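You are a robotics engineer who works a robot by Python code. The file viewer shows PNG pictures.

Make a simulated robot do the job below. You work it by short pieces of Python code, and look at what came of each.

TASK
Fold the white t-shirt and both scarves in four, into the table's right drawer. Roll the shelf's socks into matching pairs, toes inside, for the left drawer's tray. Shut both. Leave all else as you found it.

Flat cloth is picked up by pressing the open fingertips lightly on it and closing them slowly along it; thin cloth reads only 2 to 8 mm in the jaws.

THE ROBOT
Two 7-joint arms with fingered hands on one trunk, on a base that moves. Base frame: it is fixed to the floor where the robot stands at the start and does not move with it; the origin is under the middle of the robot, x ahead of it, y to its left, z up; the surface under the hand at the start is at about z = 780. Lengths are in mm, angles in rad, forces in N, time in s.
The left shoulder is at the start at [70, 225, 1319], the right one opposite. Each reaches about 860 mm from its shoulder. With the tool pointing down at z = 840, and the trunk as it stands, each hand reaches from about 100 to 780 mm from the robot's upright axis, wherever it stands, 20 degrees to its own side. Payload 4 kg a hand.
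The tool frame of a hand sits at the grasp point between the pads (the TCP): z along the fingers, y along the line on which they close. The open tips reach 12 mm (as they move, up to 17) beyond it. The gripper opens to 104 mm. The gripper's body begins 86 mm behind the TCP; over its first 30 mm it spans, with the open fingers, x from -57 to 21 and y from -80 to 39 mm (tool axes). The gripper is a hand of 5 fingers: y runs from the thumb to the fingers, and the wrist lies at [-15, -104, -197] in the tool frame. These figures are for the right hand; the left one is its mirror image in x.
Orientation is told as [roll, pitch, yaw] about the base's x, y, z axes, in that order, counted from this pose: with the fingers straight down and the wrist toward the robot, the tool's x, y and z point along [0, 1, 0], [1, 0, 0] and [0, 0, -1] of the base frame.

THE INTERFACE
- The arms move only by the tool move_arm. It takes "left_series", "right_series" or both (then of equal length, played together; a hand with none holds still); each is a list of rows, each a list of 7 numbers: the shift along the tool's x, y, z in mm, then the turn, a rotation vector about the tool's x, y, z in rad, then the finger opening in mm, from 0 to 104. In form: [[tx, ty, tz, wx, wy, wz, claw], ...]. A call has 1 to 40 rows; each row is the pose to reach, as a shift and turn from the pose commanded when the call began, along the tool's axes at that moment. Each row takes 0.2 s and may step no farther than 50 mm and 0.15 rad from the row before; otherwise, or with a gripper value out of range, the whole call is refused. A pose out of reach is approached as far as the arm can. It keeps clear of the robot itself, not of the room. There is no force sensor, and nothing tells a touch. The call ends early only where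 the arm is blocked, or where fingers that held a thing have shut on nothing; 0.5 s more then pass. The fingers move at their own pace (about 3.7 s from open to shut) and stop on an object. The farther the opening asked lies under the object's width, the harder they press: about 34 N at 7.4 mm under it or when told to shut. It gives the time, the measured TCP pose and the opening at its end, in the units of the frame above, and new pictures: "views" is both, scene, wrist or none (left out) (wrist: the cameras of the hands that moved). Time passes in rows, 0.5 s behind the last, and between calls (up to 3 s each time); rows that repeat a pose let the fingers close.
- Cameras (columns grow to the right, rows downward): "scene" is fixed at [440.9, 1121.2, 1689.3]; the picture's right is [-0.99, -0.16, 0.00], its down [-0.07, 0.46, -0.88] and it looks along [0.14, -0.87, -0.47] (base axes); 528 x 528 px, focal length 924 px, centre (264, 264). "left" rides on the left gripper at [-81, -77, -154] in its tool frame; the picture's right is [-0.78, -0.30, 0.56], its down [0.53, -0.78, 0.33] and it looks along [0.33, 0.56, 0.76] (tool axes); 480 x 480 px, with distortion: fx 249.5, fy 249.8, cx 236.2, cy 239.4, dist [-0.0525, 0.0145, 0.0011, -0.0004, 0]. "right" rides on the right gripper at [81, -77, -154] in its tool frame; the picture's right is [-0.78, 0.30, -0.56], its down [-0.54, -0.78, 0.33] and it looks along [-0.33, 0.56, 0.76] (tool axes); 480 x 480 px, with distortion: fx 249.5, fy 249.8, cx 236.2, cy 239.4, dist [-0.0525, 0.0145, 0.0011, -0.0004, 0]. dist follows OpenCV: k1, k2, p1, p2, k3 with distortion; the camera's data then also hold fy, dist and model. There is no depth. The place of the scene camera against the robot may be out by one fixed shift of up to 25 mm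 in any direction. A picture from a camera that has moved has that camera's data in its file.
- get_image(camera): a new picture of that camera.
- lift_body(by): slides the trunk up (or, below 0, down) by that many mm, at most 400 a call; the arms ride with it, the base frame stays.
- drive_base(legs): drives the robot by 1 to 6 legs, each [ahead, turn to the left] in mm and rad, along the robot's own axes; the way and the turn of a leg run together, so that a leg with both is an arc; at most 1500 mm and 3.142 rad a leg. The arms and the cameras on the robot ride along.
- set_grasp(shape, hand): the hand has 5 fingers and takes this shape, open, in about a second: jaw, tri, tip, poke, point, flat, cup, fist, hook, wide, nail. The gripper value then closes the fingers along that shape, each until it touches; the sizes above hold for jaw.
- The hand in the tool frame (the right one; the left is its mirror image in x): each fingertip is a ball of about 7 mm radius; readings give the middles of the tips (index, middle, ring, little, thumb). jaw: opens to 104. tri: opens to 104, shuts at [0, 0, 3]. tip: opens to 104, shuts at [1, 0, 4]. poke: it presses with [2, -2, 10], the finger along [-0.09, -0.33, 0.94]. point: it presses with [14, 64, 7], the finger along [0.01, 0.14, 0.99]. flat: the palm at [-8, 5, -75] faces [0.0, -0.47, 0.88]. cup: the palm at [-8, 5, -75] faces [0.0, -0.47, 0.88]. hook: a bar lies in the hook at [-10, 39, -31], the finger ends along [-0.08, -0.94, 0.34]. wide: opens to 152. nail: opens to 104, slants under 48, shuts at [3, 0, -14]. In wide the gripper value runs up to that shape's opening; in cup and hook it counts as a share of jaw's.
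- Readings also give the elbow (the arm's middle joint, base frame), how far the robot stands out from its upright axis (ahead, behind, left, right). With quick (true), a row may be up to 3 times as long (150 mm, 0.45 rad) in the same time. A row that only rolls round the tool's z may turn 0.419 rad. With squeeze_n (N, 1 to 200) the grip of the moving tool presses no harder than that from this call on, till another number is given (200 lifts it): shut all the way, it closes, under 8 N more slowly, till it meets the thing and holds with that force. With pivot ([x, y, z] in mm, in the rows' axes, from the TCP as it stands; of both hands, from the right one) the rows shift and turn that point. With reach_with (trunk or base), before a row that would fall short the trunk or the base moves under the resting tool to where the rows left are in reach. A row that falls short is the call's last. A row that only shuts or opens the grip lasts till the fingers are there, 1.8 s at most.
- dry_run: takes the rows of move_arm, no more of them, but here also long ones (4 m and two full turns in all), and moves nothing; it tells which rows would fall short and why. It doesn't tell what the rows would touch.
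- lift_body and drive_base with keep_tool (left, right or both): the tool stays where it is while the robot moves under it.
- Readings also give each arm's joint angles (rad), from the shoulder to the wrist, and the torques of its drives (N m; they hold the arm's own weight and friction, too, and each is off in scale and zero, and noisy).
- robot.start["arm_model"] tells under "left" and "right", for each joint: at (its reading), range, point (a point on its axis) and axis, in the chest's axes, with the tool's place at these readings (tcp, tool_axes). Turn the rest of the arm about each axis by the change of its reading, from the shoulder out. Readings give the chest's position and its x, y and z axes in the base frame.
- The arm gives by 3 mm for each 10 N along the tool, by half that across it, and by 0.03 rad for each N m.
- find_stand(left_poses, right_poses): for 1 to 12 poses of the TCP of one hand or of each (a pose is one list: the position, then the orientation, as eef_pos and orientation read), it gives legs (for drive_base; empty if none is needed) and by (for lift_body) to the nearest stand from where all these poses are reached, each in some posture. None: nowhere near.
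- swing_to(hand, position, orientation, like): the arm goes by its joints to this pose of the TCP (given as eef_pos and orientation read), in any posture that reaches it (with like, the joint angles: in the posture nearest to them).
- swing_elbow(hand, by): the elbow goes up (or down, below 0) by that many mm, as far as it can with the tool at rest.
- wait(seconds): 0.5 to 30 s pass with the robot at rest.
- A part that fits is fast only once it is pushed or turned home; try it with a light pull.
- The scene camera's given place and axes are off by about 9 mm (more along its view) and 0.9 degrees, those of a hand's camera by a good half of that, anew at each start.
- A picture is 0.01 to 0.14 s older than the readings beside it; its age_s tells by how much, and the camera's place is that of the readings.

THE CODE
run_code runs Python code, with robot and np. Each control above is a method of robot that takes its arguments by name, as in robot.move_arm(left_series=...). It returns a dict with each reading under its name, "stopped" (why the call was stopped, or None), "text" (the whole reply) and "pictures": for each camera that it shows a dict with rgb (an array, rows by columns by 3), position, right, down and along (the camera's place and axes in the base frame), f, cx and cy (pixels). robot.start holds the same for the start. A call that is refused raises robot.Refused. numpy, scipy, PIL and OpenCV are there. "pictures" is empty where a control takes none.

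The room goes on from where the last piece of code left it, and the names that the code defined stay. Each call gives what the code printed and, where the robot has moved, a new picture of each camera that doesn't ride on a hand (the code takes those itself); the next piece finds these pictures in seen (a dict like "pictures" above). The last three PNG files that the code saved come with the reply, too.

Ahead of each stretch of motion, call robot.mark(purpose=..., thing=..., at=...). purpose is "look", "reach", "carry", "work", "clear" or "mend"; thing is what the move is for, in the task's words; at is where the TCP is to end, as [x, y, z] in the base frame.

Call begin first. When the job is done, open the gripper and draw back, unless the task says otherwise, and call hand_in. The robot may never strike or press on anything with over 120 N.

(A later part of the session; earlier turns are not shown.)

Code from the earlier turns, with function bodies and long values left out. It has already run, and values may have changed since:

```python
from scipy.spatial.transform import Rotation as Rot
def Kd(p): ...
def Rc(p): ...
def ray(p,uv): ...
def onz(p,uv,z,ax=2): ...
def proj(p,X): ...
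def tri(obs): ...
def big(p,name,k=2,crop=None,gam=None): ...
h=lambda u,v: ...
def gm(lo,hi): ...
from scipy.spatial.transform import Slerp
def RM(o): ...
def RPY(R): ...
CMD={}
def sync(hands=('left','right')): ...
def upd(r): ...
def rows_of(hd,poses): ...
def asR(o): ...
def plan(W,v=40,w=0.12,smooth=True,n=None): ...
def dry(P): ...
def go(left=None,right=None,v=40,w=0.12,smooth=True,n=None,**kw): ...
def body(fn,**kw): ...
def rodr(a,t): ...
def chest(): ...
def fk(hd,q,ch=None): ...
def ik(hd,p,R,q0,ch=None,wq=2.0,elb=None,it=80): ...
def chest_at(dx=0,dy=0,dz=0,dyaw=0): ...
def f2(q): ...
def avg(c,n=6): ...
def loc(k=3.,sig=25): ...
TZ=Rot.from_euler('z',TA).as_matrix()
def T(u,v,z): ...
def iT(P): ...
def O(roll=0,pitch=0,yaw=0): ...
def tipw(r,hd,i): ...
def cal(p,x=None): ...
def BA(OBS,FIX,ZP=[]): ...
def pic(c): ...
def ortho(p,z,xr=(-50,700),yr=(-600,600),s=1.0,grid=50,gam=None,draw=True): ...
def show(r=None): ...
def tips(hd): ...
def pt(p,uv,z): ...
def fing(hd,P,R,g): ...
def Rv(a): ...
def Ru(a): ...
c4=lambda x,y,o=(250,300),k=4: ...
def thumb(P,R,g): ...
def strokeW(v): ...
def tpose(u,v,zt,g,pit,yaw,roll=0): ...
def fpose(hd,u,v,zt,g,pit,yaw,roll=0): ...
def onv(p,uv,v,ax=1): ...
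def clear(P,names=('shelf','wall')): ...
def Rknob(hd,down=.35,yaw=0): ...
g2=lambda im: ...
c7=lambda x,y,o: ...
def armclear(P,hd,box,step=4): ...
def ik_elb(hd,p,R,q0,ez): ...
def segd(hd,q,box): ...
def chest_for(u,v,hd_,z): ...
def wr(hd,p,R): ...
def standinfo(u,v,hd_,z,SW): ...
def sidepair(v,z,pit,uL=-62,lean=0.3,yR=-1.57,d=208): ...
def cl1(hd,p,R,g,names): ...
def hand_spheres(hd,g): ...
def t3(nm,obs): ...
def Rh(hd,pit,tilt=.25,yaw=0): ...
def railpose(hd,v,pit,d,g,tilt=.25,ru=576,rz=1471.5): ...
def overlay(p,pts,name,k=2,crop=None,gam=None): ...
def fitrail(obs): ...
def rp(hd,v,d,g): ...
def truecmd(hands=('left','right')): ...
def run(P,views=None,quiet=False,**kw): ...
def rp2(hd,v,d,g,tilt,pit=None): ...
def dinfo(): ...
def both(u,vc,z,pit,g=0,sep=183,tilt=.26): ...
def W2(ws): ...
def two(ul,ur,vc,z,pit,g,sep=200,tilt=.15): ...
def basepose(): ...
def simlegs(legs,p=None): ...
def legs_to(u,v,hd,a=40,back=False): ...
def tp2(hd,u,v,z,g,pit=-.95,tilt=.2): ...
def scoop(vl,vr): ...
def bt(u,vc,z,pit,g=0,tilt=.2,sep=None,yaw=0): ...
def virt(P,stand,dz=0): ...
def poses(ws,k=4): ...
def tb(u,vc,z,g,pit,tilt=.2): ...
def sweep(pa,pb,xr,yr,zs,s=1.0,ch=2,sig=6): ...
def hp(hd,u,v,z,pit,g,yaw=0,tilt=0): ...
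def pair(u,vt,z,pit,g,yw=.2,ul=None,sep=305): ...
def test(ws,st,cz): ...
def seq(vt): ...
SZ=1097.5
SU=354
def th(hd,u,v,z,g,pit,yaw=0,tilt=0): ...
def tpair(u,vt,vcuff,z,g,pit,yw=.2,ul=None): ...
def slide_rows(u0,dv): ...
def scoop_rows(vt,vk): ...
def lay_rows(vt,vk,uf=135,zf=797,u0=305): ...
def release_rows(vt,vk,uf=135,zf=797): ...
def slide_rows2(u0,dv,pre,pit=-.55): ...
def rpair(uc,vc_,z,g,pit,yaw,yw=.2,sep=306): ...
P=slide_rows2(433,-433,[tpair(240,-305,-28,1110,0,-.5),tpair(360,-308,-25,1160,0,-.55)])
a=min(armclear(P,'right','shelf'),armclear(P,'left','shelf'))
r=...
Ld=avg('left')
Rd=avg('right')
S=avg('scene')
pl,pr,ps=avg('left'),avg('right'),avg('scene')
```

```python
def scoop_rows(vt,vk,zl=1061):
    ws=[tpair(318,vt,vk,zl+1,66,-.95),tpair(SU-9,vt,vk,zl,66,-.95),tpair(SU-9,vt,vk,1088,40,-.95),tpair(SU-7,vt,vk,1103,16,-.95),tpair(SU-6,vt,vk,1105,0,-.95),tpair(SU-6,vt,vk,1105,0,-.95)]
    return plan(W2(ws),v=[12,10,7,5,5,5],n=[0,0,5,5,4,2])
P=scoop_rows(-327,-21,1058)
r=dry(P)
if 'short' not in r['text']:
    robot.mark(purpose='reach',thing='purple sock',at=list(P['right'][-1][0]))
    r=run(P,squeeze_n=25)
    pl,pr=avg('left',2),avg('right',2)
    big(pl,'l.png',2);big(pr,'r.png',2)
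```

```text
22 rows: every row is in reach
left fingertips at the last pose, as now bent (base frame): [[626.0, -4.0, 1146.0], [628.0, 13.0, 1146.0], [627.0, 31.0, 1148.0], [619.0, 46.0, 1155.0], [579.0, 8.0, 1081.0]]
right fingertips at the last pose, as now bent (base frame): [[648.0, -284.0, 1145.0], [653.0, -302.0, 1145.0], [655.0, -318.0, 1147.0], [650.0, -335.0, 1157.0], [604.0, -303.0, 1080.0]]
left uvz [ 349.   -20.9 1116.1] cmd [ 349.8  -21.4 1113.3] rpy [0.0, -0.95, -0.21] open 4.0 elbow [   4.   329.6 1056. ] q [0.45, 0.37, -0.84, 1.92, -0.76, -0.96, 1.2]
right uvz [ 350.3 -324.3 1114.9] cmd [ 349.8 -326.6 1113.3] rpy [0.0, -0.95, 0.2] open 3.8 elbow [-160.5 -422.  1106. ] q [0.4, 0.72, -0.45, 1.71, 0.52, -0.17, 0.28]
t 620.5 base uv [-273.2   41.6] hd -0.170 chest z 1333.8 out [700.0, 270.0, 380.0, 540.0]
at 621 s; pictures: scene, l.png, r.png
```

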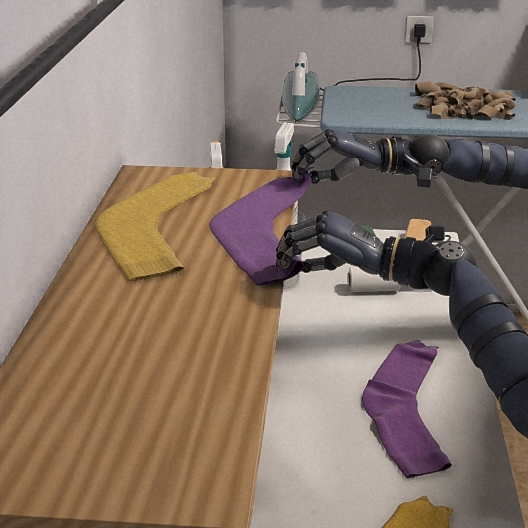

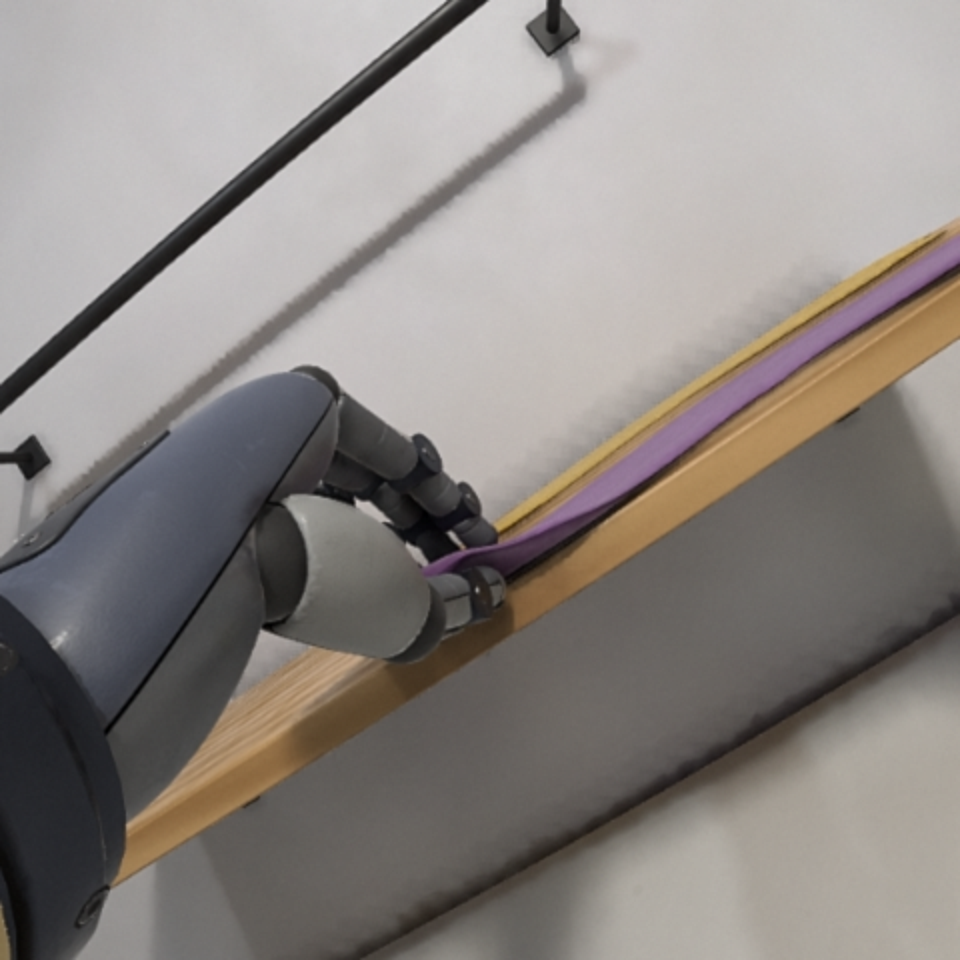

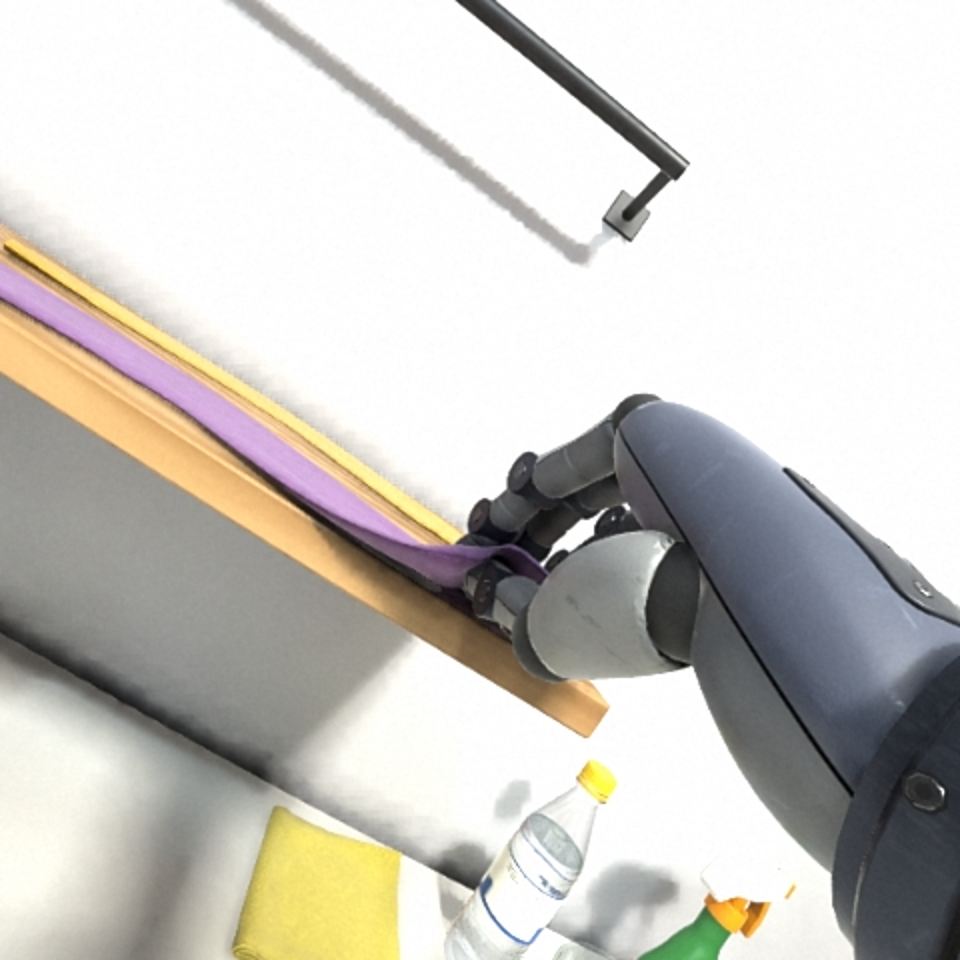

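```python
ps=avg('scene')
ortho(ps,SZ+2,xr=(300,520),yr=(-420,80),s=2).save('a.png')
ortho(ps,782,xr=(50,270),yr=(-420,80),s=2).save('b.png')
```

```text
at 621 s; pictures: a.png, b.png
```

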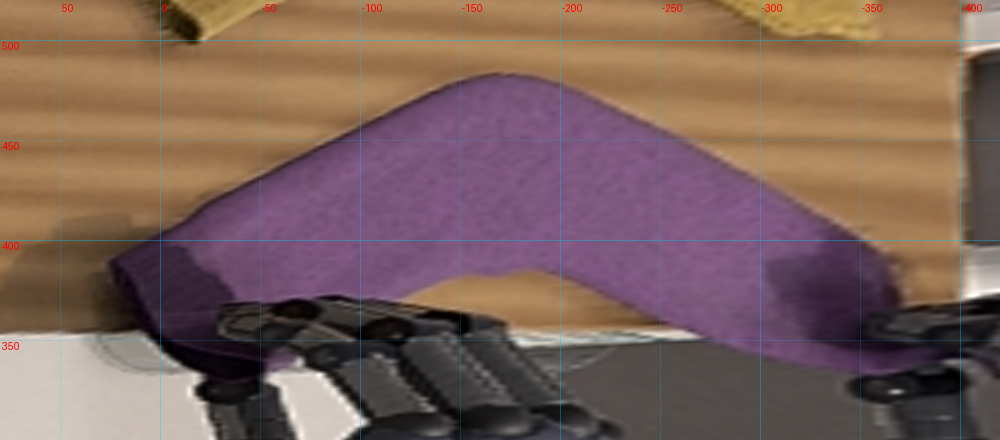

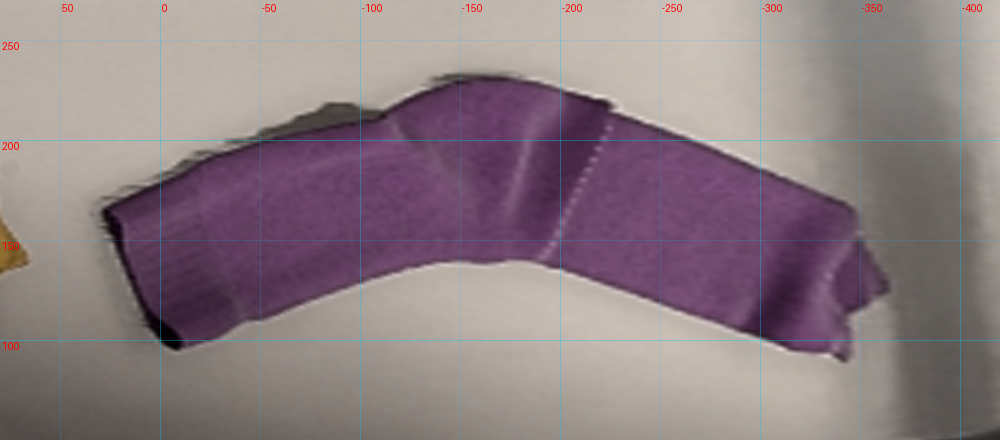

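```python
ws=lay_rows(-324,-19,uf=118,zf=801,u0=280)
ws[0]=tpair(315,-327,-21,1140,0,-.8); ws[1]=tpair(255,-326,-20,1135,0,-.65)
P=plan(W2(ws),v=[14,20,28,22,14,16,10])
r=dry(P); print(clear(P,['shelf','table']))
```

```text
31 rows: every row is in reach
left fingertips at the last pose, as now bent (base frame): [[382.0, -17.0, 813.0], [384.0, 0.0, 813.0], [384.0, 17.0, 816.0], [379.0, 32.0, 827.0], [368.0, -9.0, 802.0]]
right fingertips at the last pose, as now bent (base frame): [[405.0, -302.0, 814.0], [408.0, -320.0, 814.0], [408.0, -338.0, 813.0], [406.0, -353.0, 824.0], [397.0, -312.0, 812.0]]
clearance {'left-shelf': (17.1, 1, 36), 'left-table': (12.1, 31, 36), 'right-shelf': (17.1, 1, 36), 'right-table': (12.1, 31, 36), 'hands': (156.2, 13)}
{'left-shelf': (17.1, 1, 36), 'left-table': (12.1, 31, 36), 'right-shelf': (17.1, 1, 36), 'right-table': (12.1, 31, 36), 'hands': (156.2, 13)}
at 621 s; pictures: scene
```

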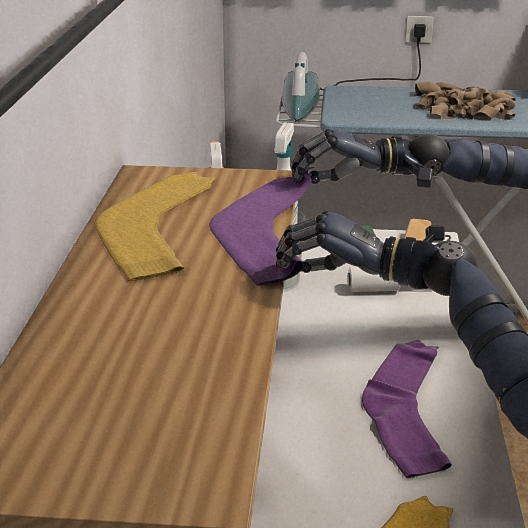

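```python
robot.mark(purpose='carry',thing='purple sock',at=list(P['right'][-1][0]))
r=run(P)
pl,pr,ps=avg('left',3),avg('right',3),avg('scene',4)
big(pl,'l.png',2);big(pr,'r.png',2);big(ps,'s.png',4,crop=(300,280,528,528))
```

```text
left uvz [121.  -18.9 811. ] cmd [121.8 -19.8 808.5] rpy [0.0, -0.7, -0.21] open 4.0 elbow [-149.1  333.3 1012. ] q [-0.04, 0.31, -1.16, 1.54, -1.4, -1.07, 1.85]
right uvz [ 121.9 -321.6  810.2] cmd [ 121.8 -323.2  808.5] rpy [-0.01, -0.69, 0.21] open 3.6 elbow [-329.  -382.1 1077. ] q [-0.29, 0.68, -0.38, 1.53, 0.38, 0.31, 0.13]
t 627.7 base uv [-273.2   41.6] hd -0.170 chest z 1333.8 out [480.0, 270.0, 360.0, 530.0]
at 628 s; pictures: scene, l.png, r.png, s.png
```

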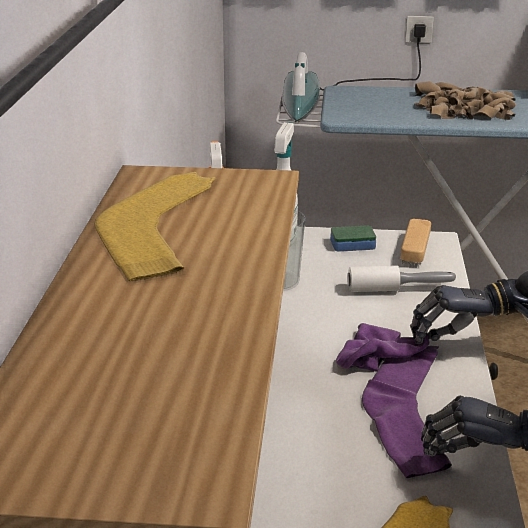

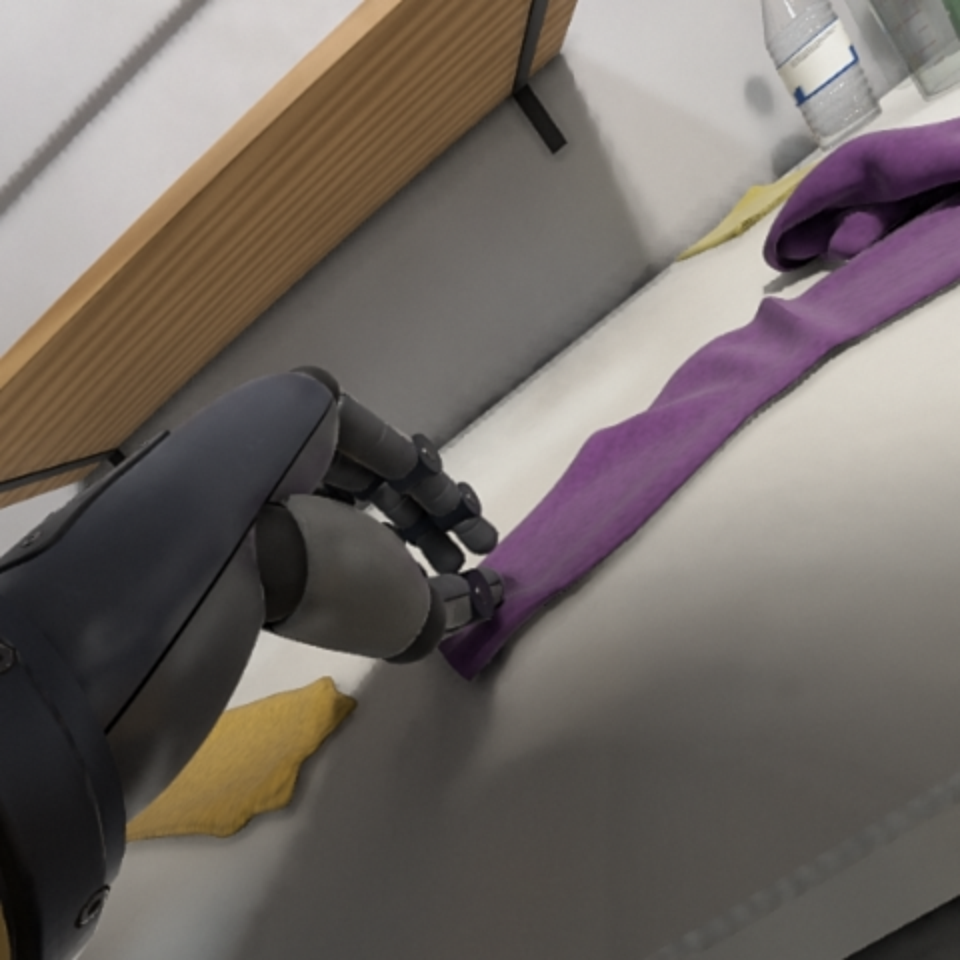

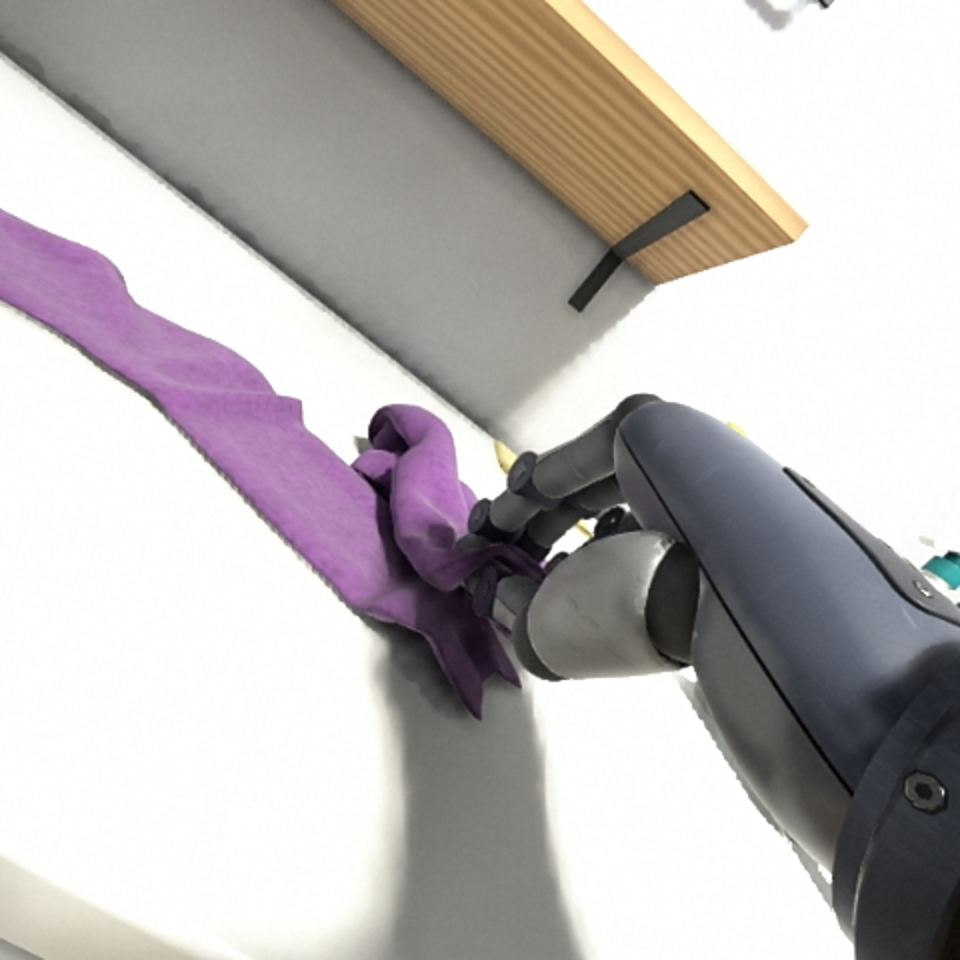

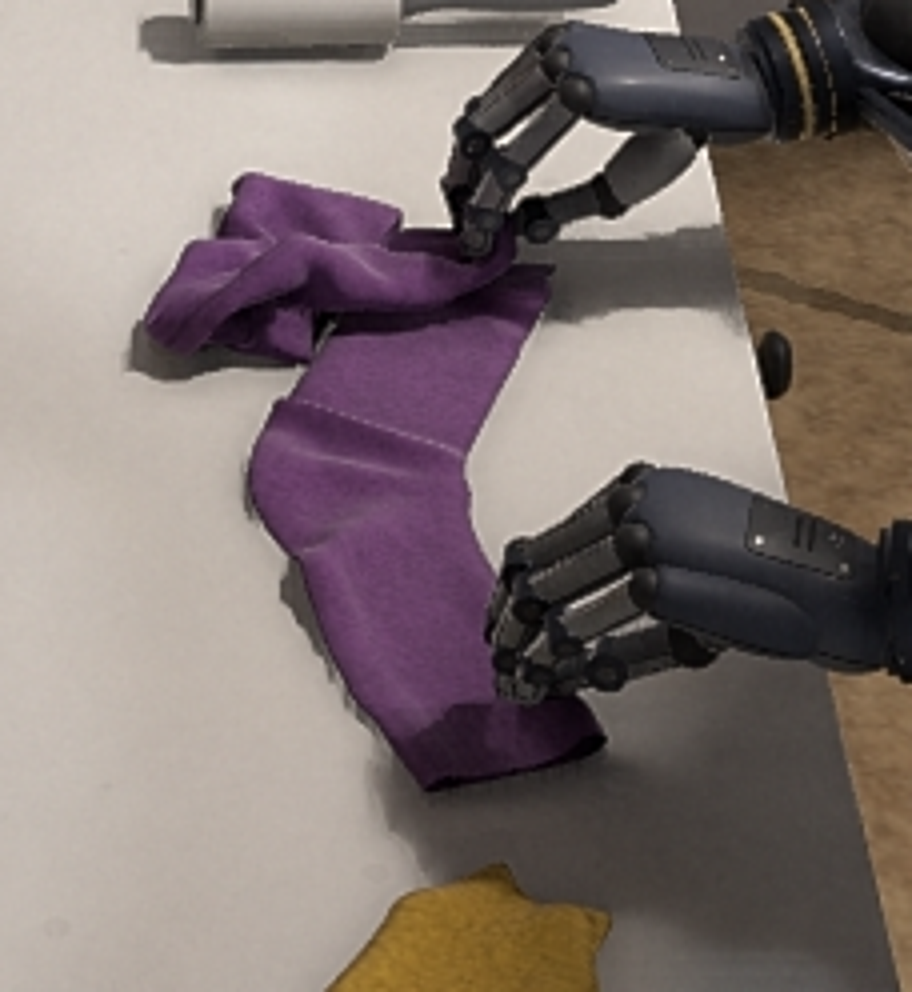

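```python
am=robot.start['arm_model']
for hd in('left','right'):
    js=am[hd]['joints'] if 'joints' in am[hd] else am[hd]
    print(hd,[j['range'] for j in js] if isinstance(js,list) else js.keys())
def Rax(y,z):
    z=np.array(z,float);z/=np.linalg.norm(z);y=np.array(y,float);y-=z*(y@z);y/=np.linalg.norm(y)
    return TZ@np.stack([np.cross(y,z),y,z],1)
def Rhang(az,tl):
    d=np.array([np.cos(az),np.sin(az),0]);w=np.array([np.sin(az),-np.cos(az),0])
    return Rax(d,w*np.sin(tl)+np.array([0,0,-1])*np.cos(tl))
for az,tl in[(1.1,.8),(1.1,.5),(1.4,.8),(.9,.6)]:
    W={'right':[(T(150,-315,950),Slerp([0,1],Rot.from_matrix([CMD['right'][1],Rhang(az,tl)]))(.4).as_matrix(),0),(T(170,-280,1180),Rhang(az,tl),0)],
       'left':[hp('left',90,60,880,-.6,10,-.2),hp('left',60,200,950,-.6,30,-.3)]}
    P=plan(W,v=30)
    r=robot.dry_run(**{hd+'_series':rows_of(hd,ps) for hd,ps in P.items()}); print(az,tl,[l[:200] for l in r['text'].split('\n') if 'fingertips' not in l])
```

```text
left dict_keys(['at', 'range', 'point', 'axis', 'slides', 'tcp', 'tool_axes'])
right dict_keys(['at', 'range', 'point', 'axis', 'slides', 'tcp', 'tool_axes'])
1.1 0.8 ['every row is in reach']
1.1 0.5 ['every row is in reach']
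1.4 0.8 ['every row is in reach']
0.9 0.6 ['every row is in reach']
at 628 s; pictures: scene
```

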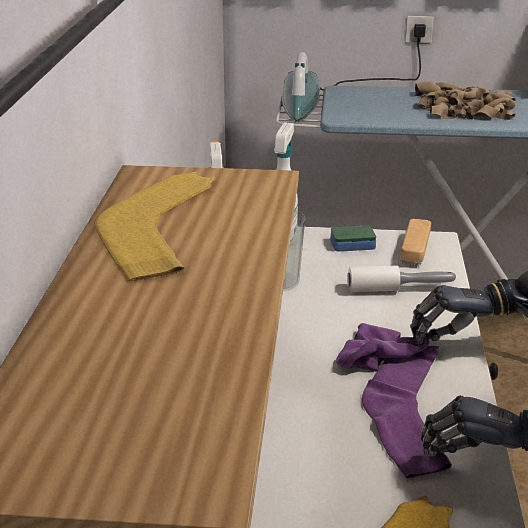

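```python
Rg=Rhang(1.1,.7)
W={'right':[(T(190,-330,950),Slerp([0,1],Rot.from_matrix([CMD['right'][1],Rg]))(.45).as_matrix(),0),(T(190,-290,1190),Rg,0)],
   'left':[hp('left',100,10,860,-.7,25,-.25),hp('left',70,60,900,-.8,50,-.4)]}
P=plan(W,v=24)
r=dry(P); c=clear(P,['shelf','table'])
if 'short' not in r['text']:
    robot.mark(purpose='mend',thing='purple sock',at=list(P['right'][-1][0]))
    r=run(P)
    pl,pr,ps=avg('left',3),avg('right',3),avg('scene',4)
    big(pl,'l.png',2);big(pr,'r.png',2);big(ps,'s.png',2)
```

```text
17 rows: every row is in reach
left fingertips at the last pose, as now bent (base frame): [[322.0, 57.0, 906.0], [328.0, 74.0, 906.0], [330.0, 91.0, 908.0], [328.0, 106.0, 918.0], [311.0, 68.0, 893.0]]
right fingertips at the last pose, as now bent (base frame): [[464.0, -262.0, 1184.0], [475.0, -268.0, 1196.0], [484.0, -277.0, 1209.0], [487.0, -276.0, 1228.0], [463.0, -271.0, 1192.0]]
clearance {'right-shelf': (135.3, 12, 27), 'right-table': (32.7, 1, 36), 'left-shelf': (281.4, 12, 31), 'left-table': (20.0, 1, 36), 'hands': (170.2, 1)}
left uvz [ 69.8  60.5 902.6] cmd [ 70.  60. 900.] rpy [0.0, -0.8, -0.41] open 48.8 elbow [-154.2  464.  1079. ] q [-0.15, 0.75, -1.21, 2.0, -1.52, -1.03, 1.9]
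right uvz [ 189.9 -288.2 1191.4] cmd [ 190. -290. 1190.] rpy [-0.7, 0.0, 1.1] open 3.0 elbow [-168.3 -511.7 1277. ] q [1.06, 1.2, -0.9, 2.29, 1.13, -1.03, -0.44]
t 632.2 base uv [-273.2   41.6] hd -0.170 chest z 1333.4 out [540.0, 270.0, 480.0, 630.0]
at 634 s; pictures: scene, l.png, r.png, s.png
```

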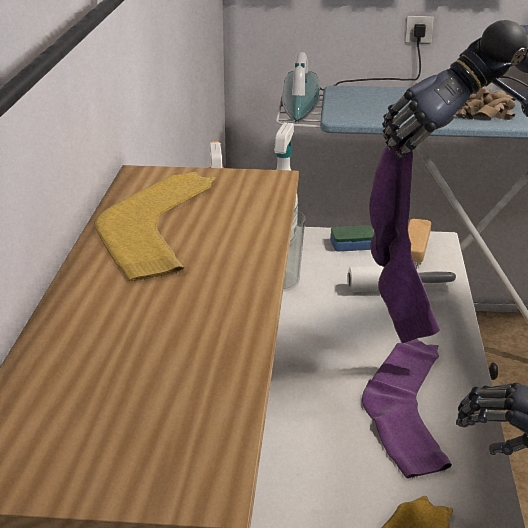

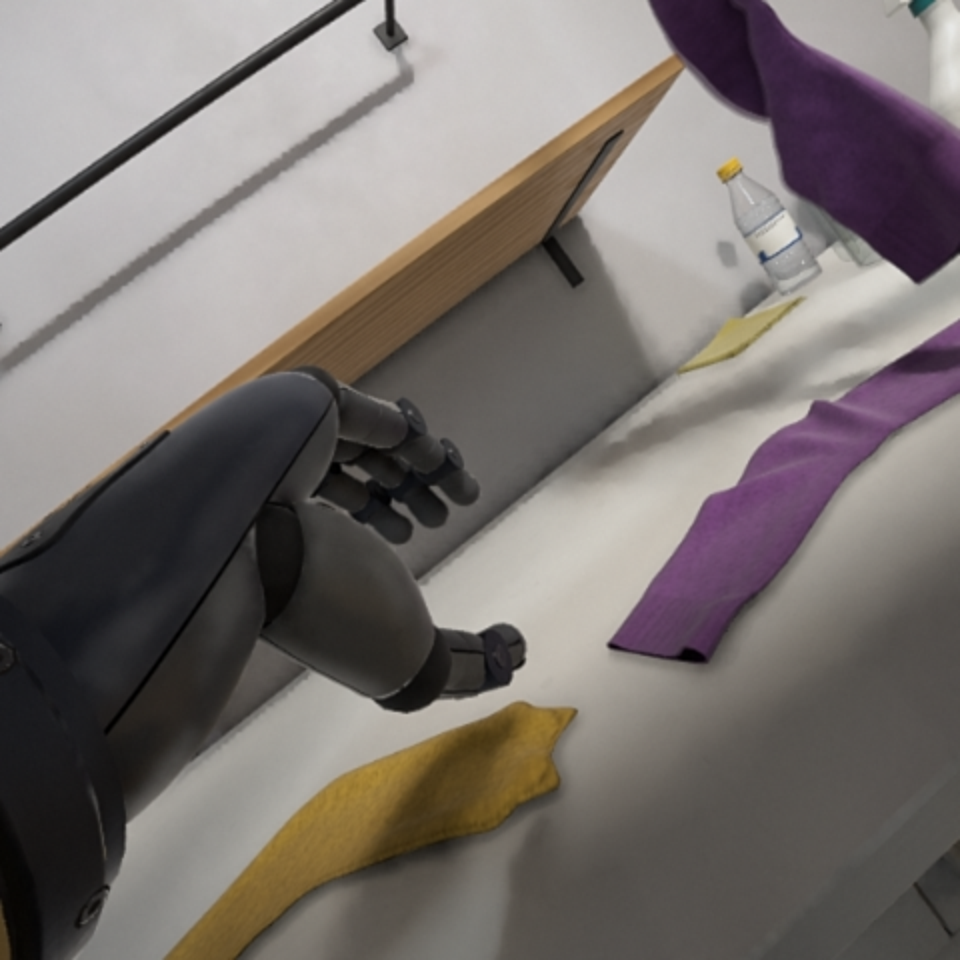

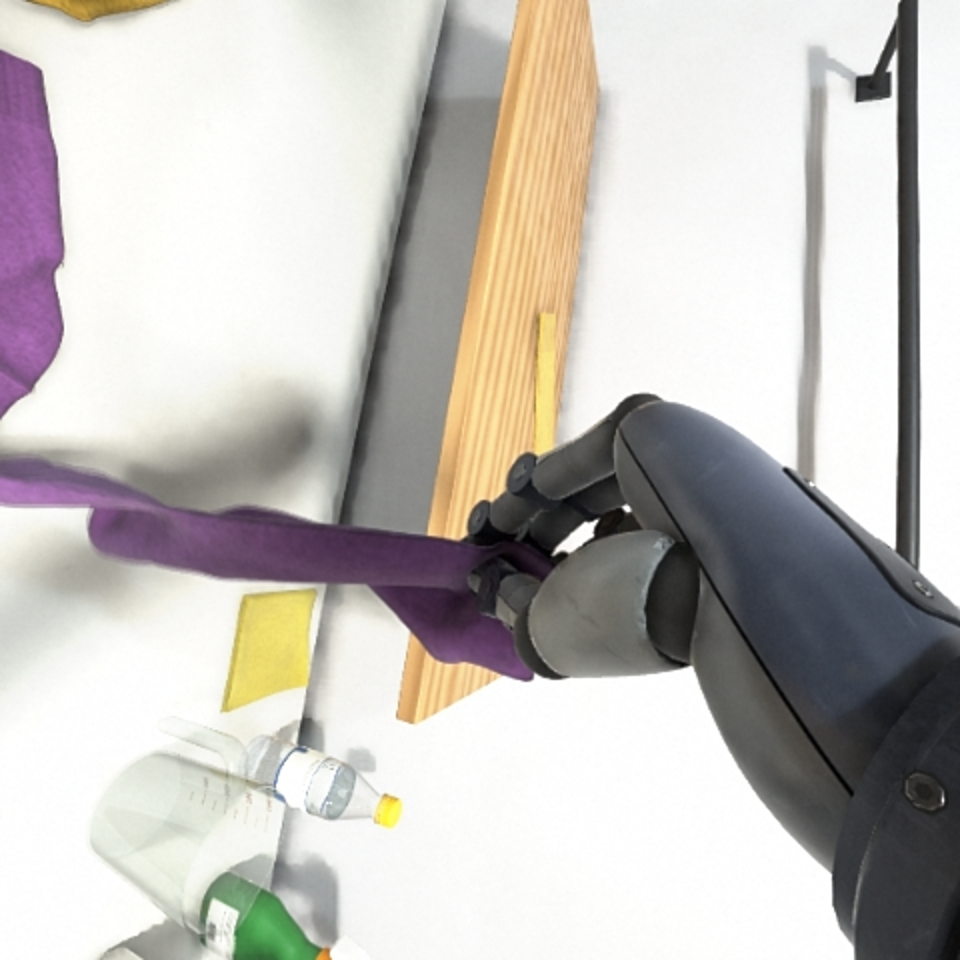

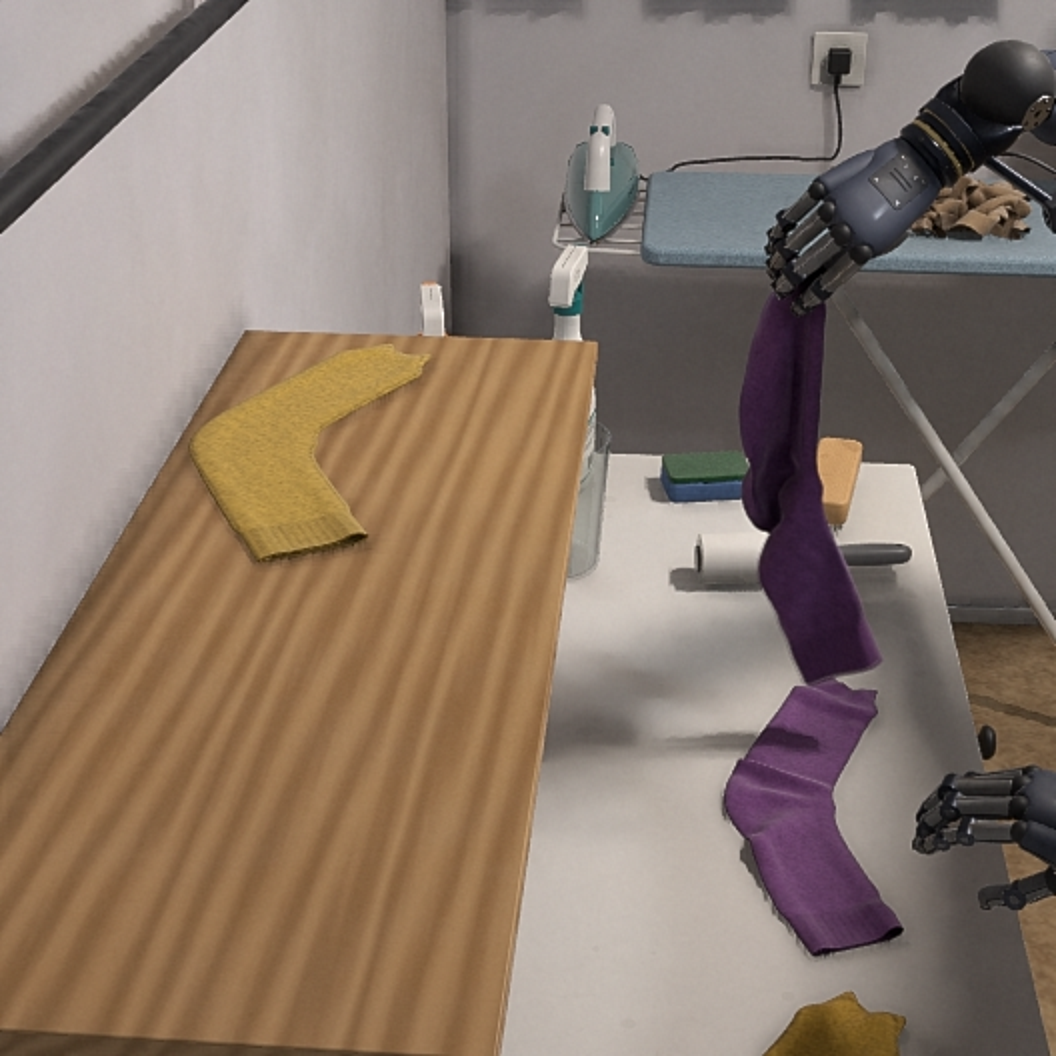

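```python
c1=t3('cuff outer',[(pl,(920,282)),(ps,(806,682))])
t3('notch',[(pl,(768,120)),(ps,(770,531))])
for v_ in(c1[1]-20,c1[1],c1[1]+20,c1[1]+30): print(onv(ps,h(881,662),v_))
big(ps,'s.png',5,crop=(340,110,480,360),gam=lambda a:(255*(a/255.)**.6).astype(np.uint8))
```

```text
cuff outer [ 161.1 -274.4  833.7] [0.2, 0.2]
notch [ 200.9 -284.9  976.6] [0.5, 0.5]
[  95.  -294.4  845.8]
[  97.6 -274.4  858. ]
[ 100.2 -254.4  870.1]
[ 101.4 -244.4  876.2]
at 634 s; pictures: s.png
```

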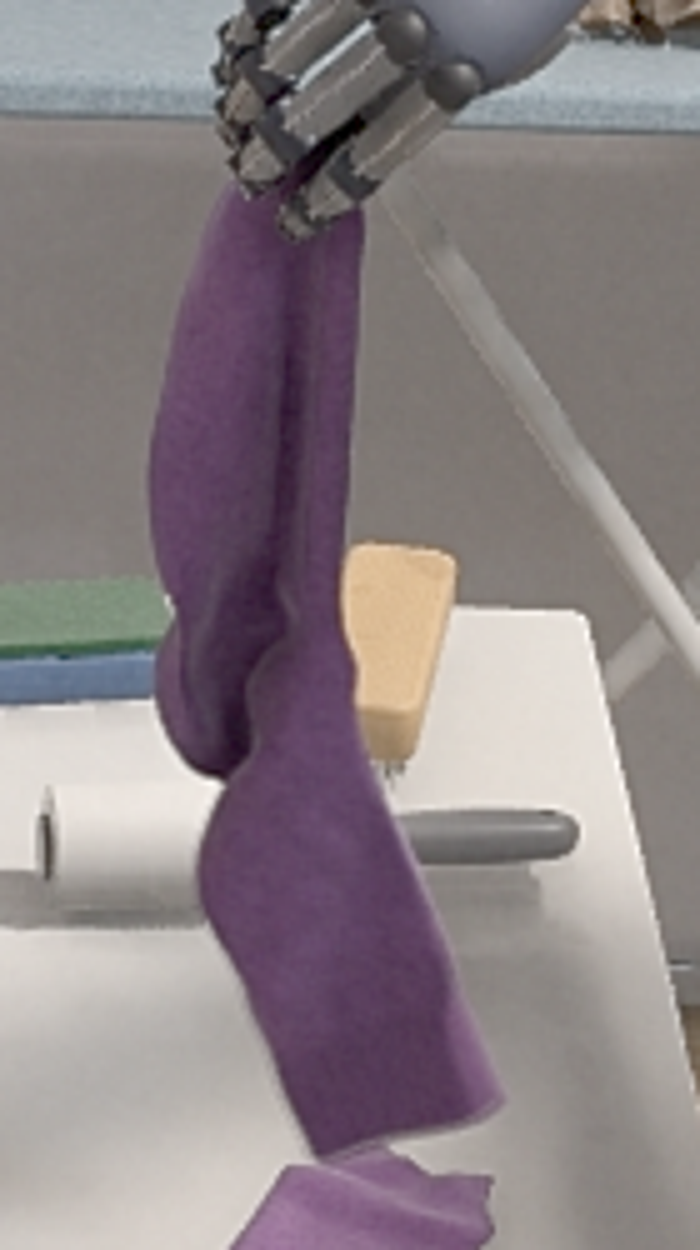

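```python
Rg=CMD['right'][1]
fin=th('right',116,-324,803,0,-.7,.2)
def sl(a,b,t): return Slerp([0,1],Rot.from_matrix([a,b]))(t).as_matrix()
Lw=hp('left',110,270,1080,-.65,0,-.2)
W={'right':[(T(192,-120,1185),Rg,0),(T(194,48,1165),Rg,0),(T(194,48,1160),Rg,0)],
   'left':[hp('left',70,180,960,-.75,25,-.3),Lw,Lw]}
P1=plan(W,v=[24,22,5],n=[0,0,3])
r=dry(P1); c=clear(P1,['shelf','table'])
WR=[(T(194,10,1132),Rg,0),(T(196,-130,1000),sl(Rg,fin[1],.1),0),(T(165,-245,885),sl(Rg,fin[1],.45),0),fin]
P2=plan({'right':[W['right'][1]]+WR},v=[100,10,16,16,12])
r2=dry(P2)
```

```text
18 rows: left hand would fall short: row 11, 12, 13, 14, 15, 16, 17, 18 (row 11: joint 4 at its end (1 is at the shoulder); short by 6.0 mm and 0.0 rad; the last pose is in reach with the trunk moved by 100.0 mm; with reach_with the robot looks for a place from which the rows are in reach)
left fingertips at the last pose, as now bent (base frame): [[367.0, 269.0, 1098.0], [369.0, 286.0, 1098.0], [368.0, 303.0, 1101.0], [365.0, 318.0, 1113.0], [316.0, 281.0, 1060.0]]
right fingertips at the last pose, as now bent (base frame): [[441.0, 74.0, 1154.0], [455.0, 69.0, 1166.0], [462.0, 60.0, 1179.0], [466.0, 61.0, 1197.0], [441.0, 68.0, 1163.0]]
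clearance {'right-shelf': (152.4, 18, 18), 'right-table': (365.1, 18, 0), 'left-shelf': (226.2, 18, 18), 'left-table': (92.2, 1, 36), 'hands': (148.6, 18)}
120 rows: every row is in reach
right fingertips at the last pose, as now bent (base frame): [[401.0, -303.0, 816.0], [406.0, -321.0, 816.0], [405.0, -338.0, 815.0], [403.0, -353.0, 825.0], [396.0, -313.0, 816.0]]
at 635 s; pictures: scene
```

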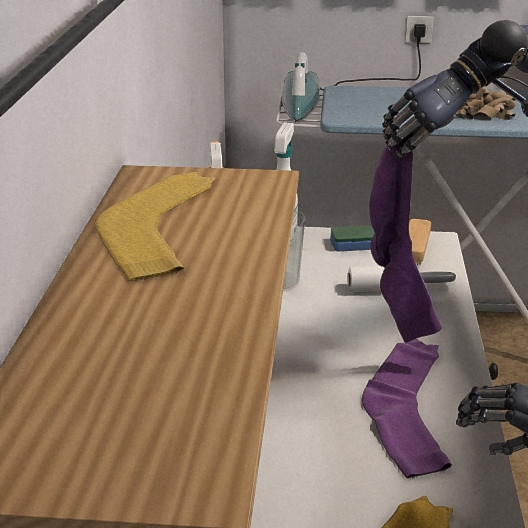

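```python
Lw=hp('left',200,290,1060,-.65,0,-.2)
W={'right':[(T(192,-120,1185),Rg,0),(T(194,48,1165),Rg,0),(T(194,48,1163),Rg,0)],
   'left':[hp('left',100,190,960,-.75,25,-.3),Lw,Lw]}
P1=plan(W,v=[24,22,5],n=[0,0,2])
r=dry(P1); c=clear(P1,['shelf','table'])
if 'short' not in r['text']:
    robot.mark(purpose='mend',thing='purple sock',at=list(P1['right'][-1][0]))
    r=run(P1)
    pl,pr,ps=avg('left',3),avg('right',3),avg('scene',4)
    big(pl,'l.png',2);big(ps,'s.png',2)
```

```text
17 rows: every row is in reach
left fingertips at the last pose, as now bent (base frame): [[455.0, 296.0, 1078.0], [457.0, 313.0, 1078.0], [457.0, 330.0, 1081.0], [454.0, 344.0, 1093.0], [405.0, 308.0, 1040.0]]
right fingertips at the last pose, as now bent (base frame): [[441.0, 74.0, 1157.0], [455.0, 69.0, 1169.0], [462.0, 60.0, 1182.0], [466.0, 61.0, 1200.0], [442.0, 68.0, 1166.0]]
clearance {'right-shelf': (153.9, 17, 18), 'right-table': (368.1, 17, 0), 'left-shelf': (136.6, 17, 18), 'left-table': (93.4, 1, 36), 'hands': (163.0, 17)}
left uvz [ 200.3  291.  1061.9] cmd [ 200.  290. 1060.] rpy [0.01, -0.65, -0.2] open 0.0 elbow [ -86.9  571.2 1361. ] q [-0.09, 1.71, -0.87, 2.38, -0.89, -0.96, 2.29]
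right uvz [ 193.5   50.7 1163.4] cmd [ 194.   48. 1163.] rpy [-0.7, 0.0, 1.1] open 3.0 elbow [  65.9 -253.7 1216. ] q [1.2, 0.08, -1.31, 2.05, 0.46, -1.61, 0.16]
t 638.5 base uv [-273.2   41.6] hd -0.170 chest z 1333.4 out [490.0, 270.0, 600.0, 330.0]
at 640 s; pictures: scene, l.png, s.png
```

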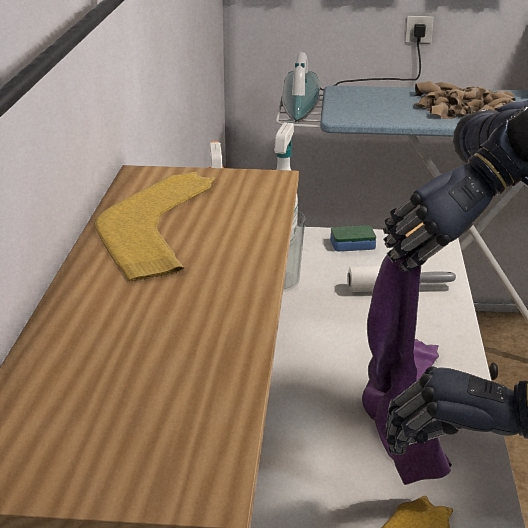

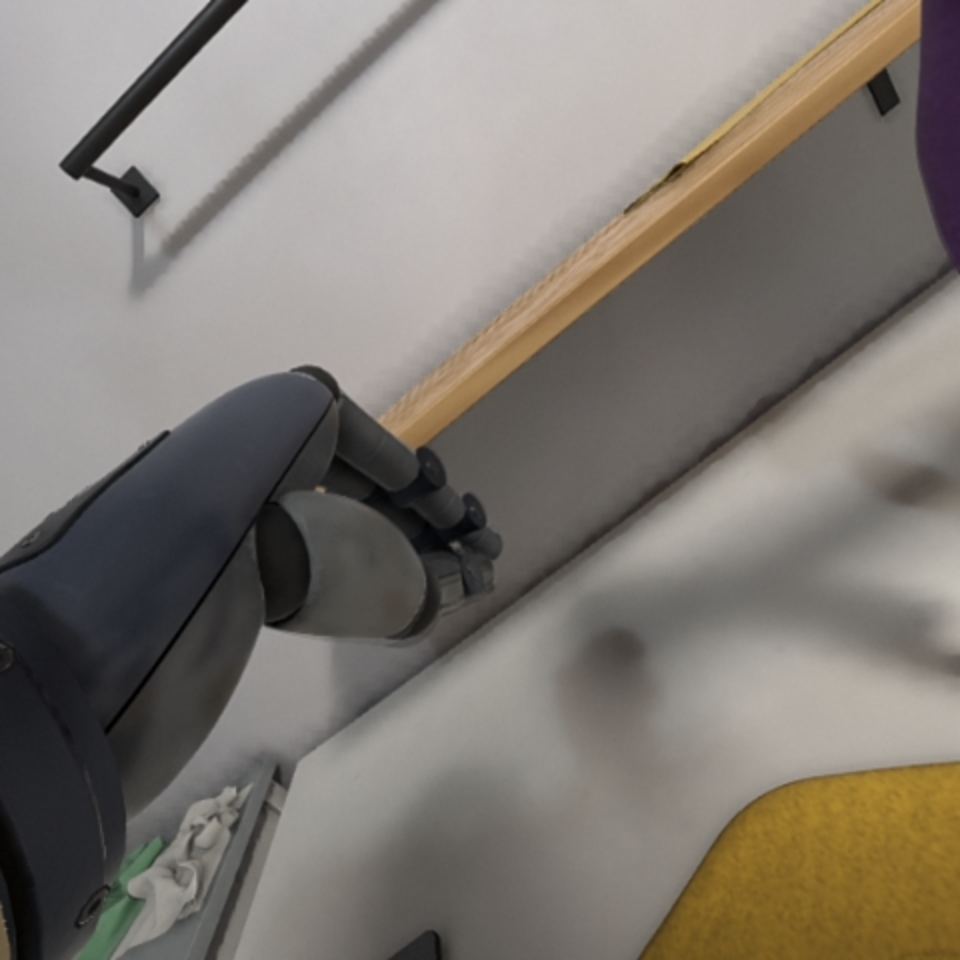

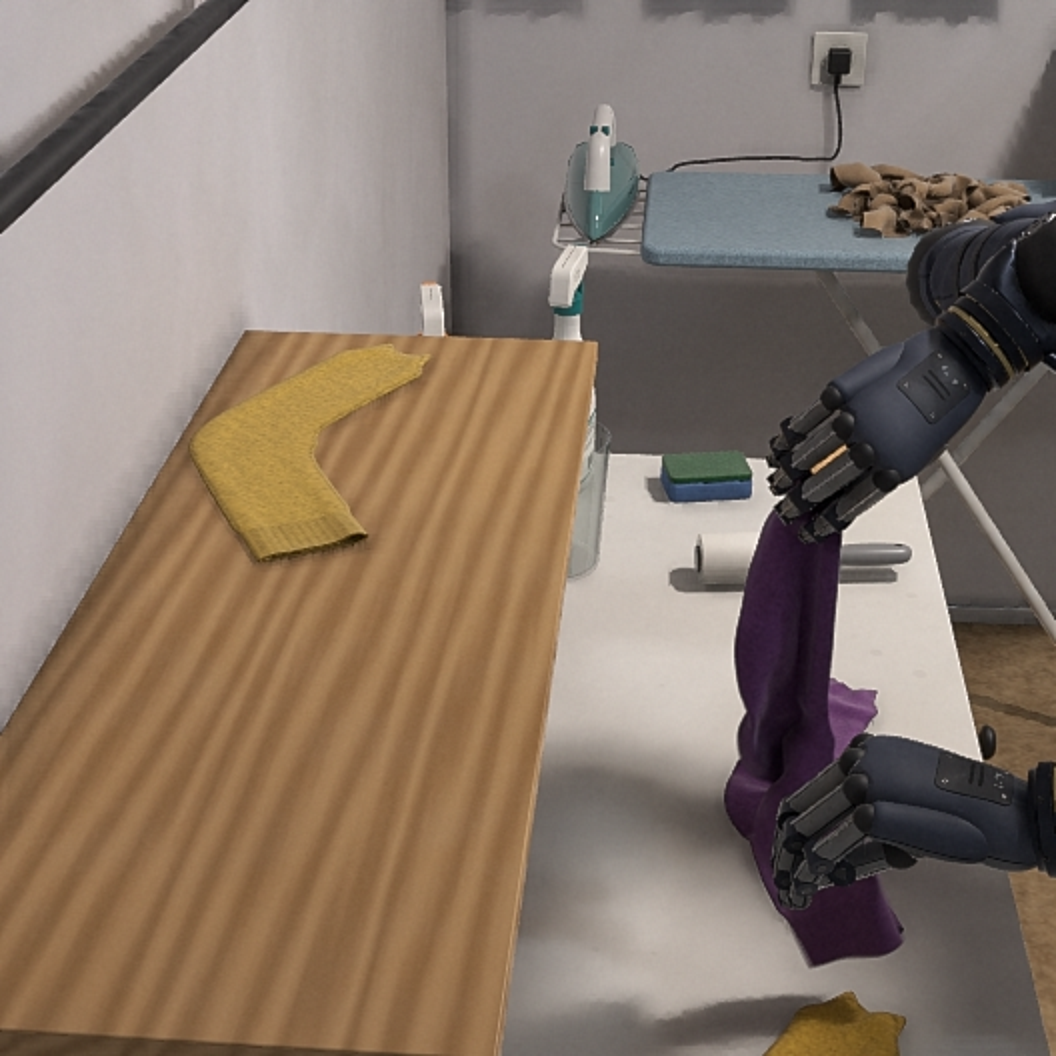

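```python
Lw2=hp('left',280,220,1200,-.65,0,-.2)
WR=[(T(194,10,1132),Rg,0),(T(196,-130,1000),sl(Rg,fin[1],.1),0),(T(165,-245,885),sl(Rg,fin[1],.45),0),fin]
WL=[hp('left',205,285,1080,-.65,0,-.2),hp('left',250,250,1170,-.65,0,-.2),Lw2,Lw2]
P2=plan({'right':WR,'left':WL},v=[10,16,16,12])
r=dry(P2); c=clear(P2,['shelf','table'])
if 'short' not in r['text']:
    robot.mark(purpose='carry',thing='purple sock',at=list(P2['right'][-1][0]))
    r=run(P2)
    pl,pr,ps=avg('left',3),avg('right',3),avg('scene',4)
    big(pr,'r.png',2);big(ps,'s.png',4,crop=(300,280,528,528))
```

```text
38 rows: left hand would fall short: row 10, 11, 12, 13, 14, 15, 16, 17, 18, 19 (row 10: joint 4 at its end (1 is at the shoulder); short by 8.0 mm and 0.0 rad; another posture of the arm reaches the last pose; with reach_with the robot looks for a place from which the rows are in reach)
left fingertips at the last pose, as now bent (base frame): [[518.0, 234.0, 1202.0], [519.0, 252.0, 1201.0], [519.0, 269.0, 1205.0], [516.0, 284.0, 1215.0], [511.0, 243.0, 1198.0]]
right fingertips at the last pose, as now bent (base frame): [[401.0, -303.0, 816.0], [406.0, -321.0, 816.0], [405.0, -338.0, 815.0], [403.0, -353.0, 825.0], [396.0, -313.0, 816.0]]
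clearance {'right-shelf': (126.1, 14, 27), 'right-table': (14.1, 38, 36), 'left-shelf': (111.7, 19, 9), 'left-table': (267.0, 1, 36), 'hands': (163.6, 1)}
at 641 s; pictures: scene
```

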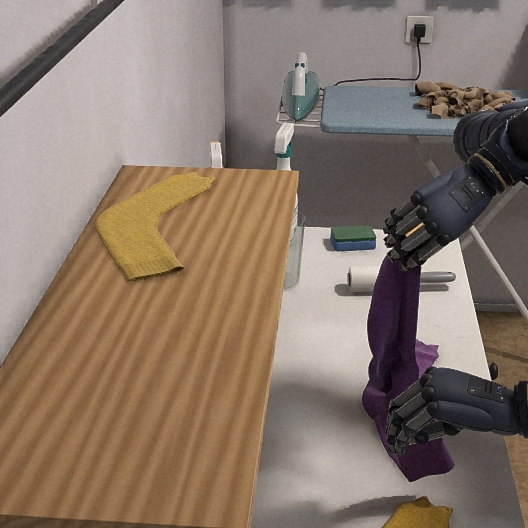

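```python
Lw2=hp('left',400,140,1190,-.65,0,-.2)
WL=[hp('left',220,285,1080,-.65,0,-.2),hp('left',320,230,1170,-.65,0,-.2),Lw2,Lw2]
P2=plan({'right':WR,'left':WL},v=[10,16,16,12])
r=dry(P2); c=clear(P2,['shelf','table'])
if 'short' not in r['text'] and c['left-shelf'][0]>25:
    robot.mark(purpose='carry',thing='purple sock',at=list(P2['right'][-1][0]))
    r=run(P2)
    pl,pr,ps=avg('left',3),avg('right',3),avg('scene',4)
    big(pr,'r.png',2);big(ps,'s.png',4,crop=(300,280,528,528))
```

```text
38 rows: every row is in reach
left fingertips at the last pose, as now bent (base frame): [[644.0, 163.0, 1192.0], [645.0, 181.0, 1191.0], [645.0, 198.0, 1195.0], [641.0, 213.0, 1205.0], [637.0, 172.0, 1188.0]]
right fingertips at the last pose, as now bent (base frame): [[401.0, -303.0, 816.0], [406.0, -321.0, 816.0], [405.0, -338.0, 815.0], [403.0, -353.0, 825.0], [396.0, -313.0, 816.0]]
clearance {'right-shelf': (126.1, 14, 27), 'right-table': (14.1, 38, 36), 'left-shelf': (64.9, 20, 36), 'left-table': (267.0, 1, 36), 'hands': (161.2, 3)}
left uvz [ 399.6  140.6 1192.3] cmd [ 400.  140. 1190.] rpy [0.0, -0.65, -0.2] open 0.0 elbow [  41.4  464.2 1178. ] q [0.74, 0.88, -0.7, 2.03, 0.21, -1.03, 0.96]
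right uvz [ 119.4 -321.3  812. ] cmd [ 119.8 -323.2  810.5] rpy [-0.0, -0.7, 0.2] open 2.7 elbow [-348.6 -324.5 1049. ] q [-0.37, 0.48, -0.1, 1.54, -0.53, 0.33, 0.86]
t 649.4 base uv [-273.2   41.6] hd -0.170 chest z 1333.1 out [660.0, 270.0, 520.0, 460.0]
at 649 s; pictures: scene, r.png, s.png
```

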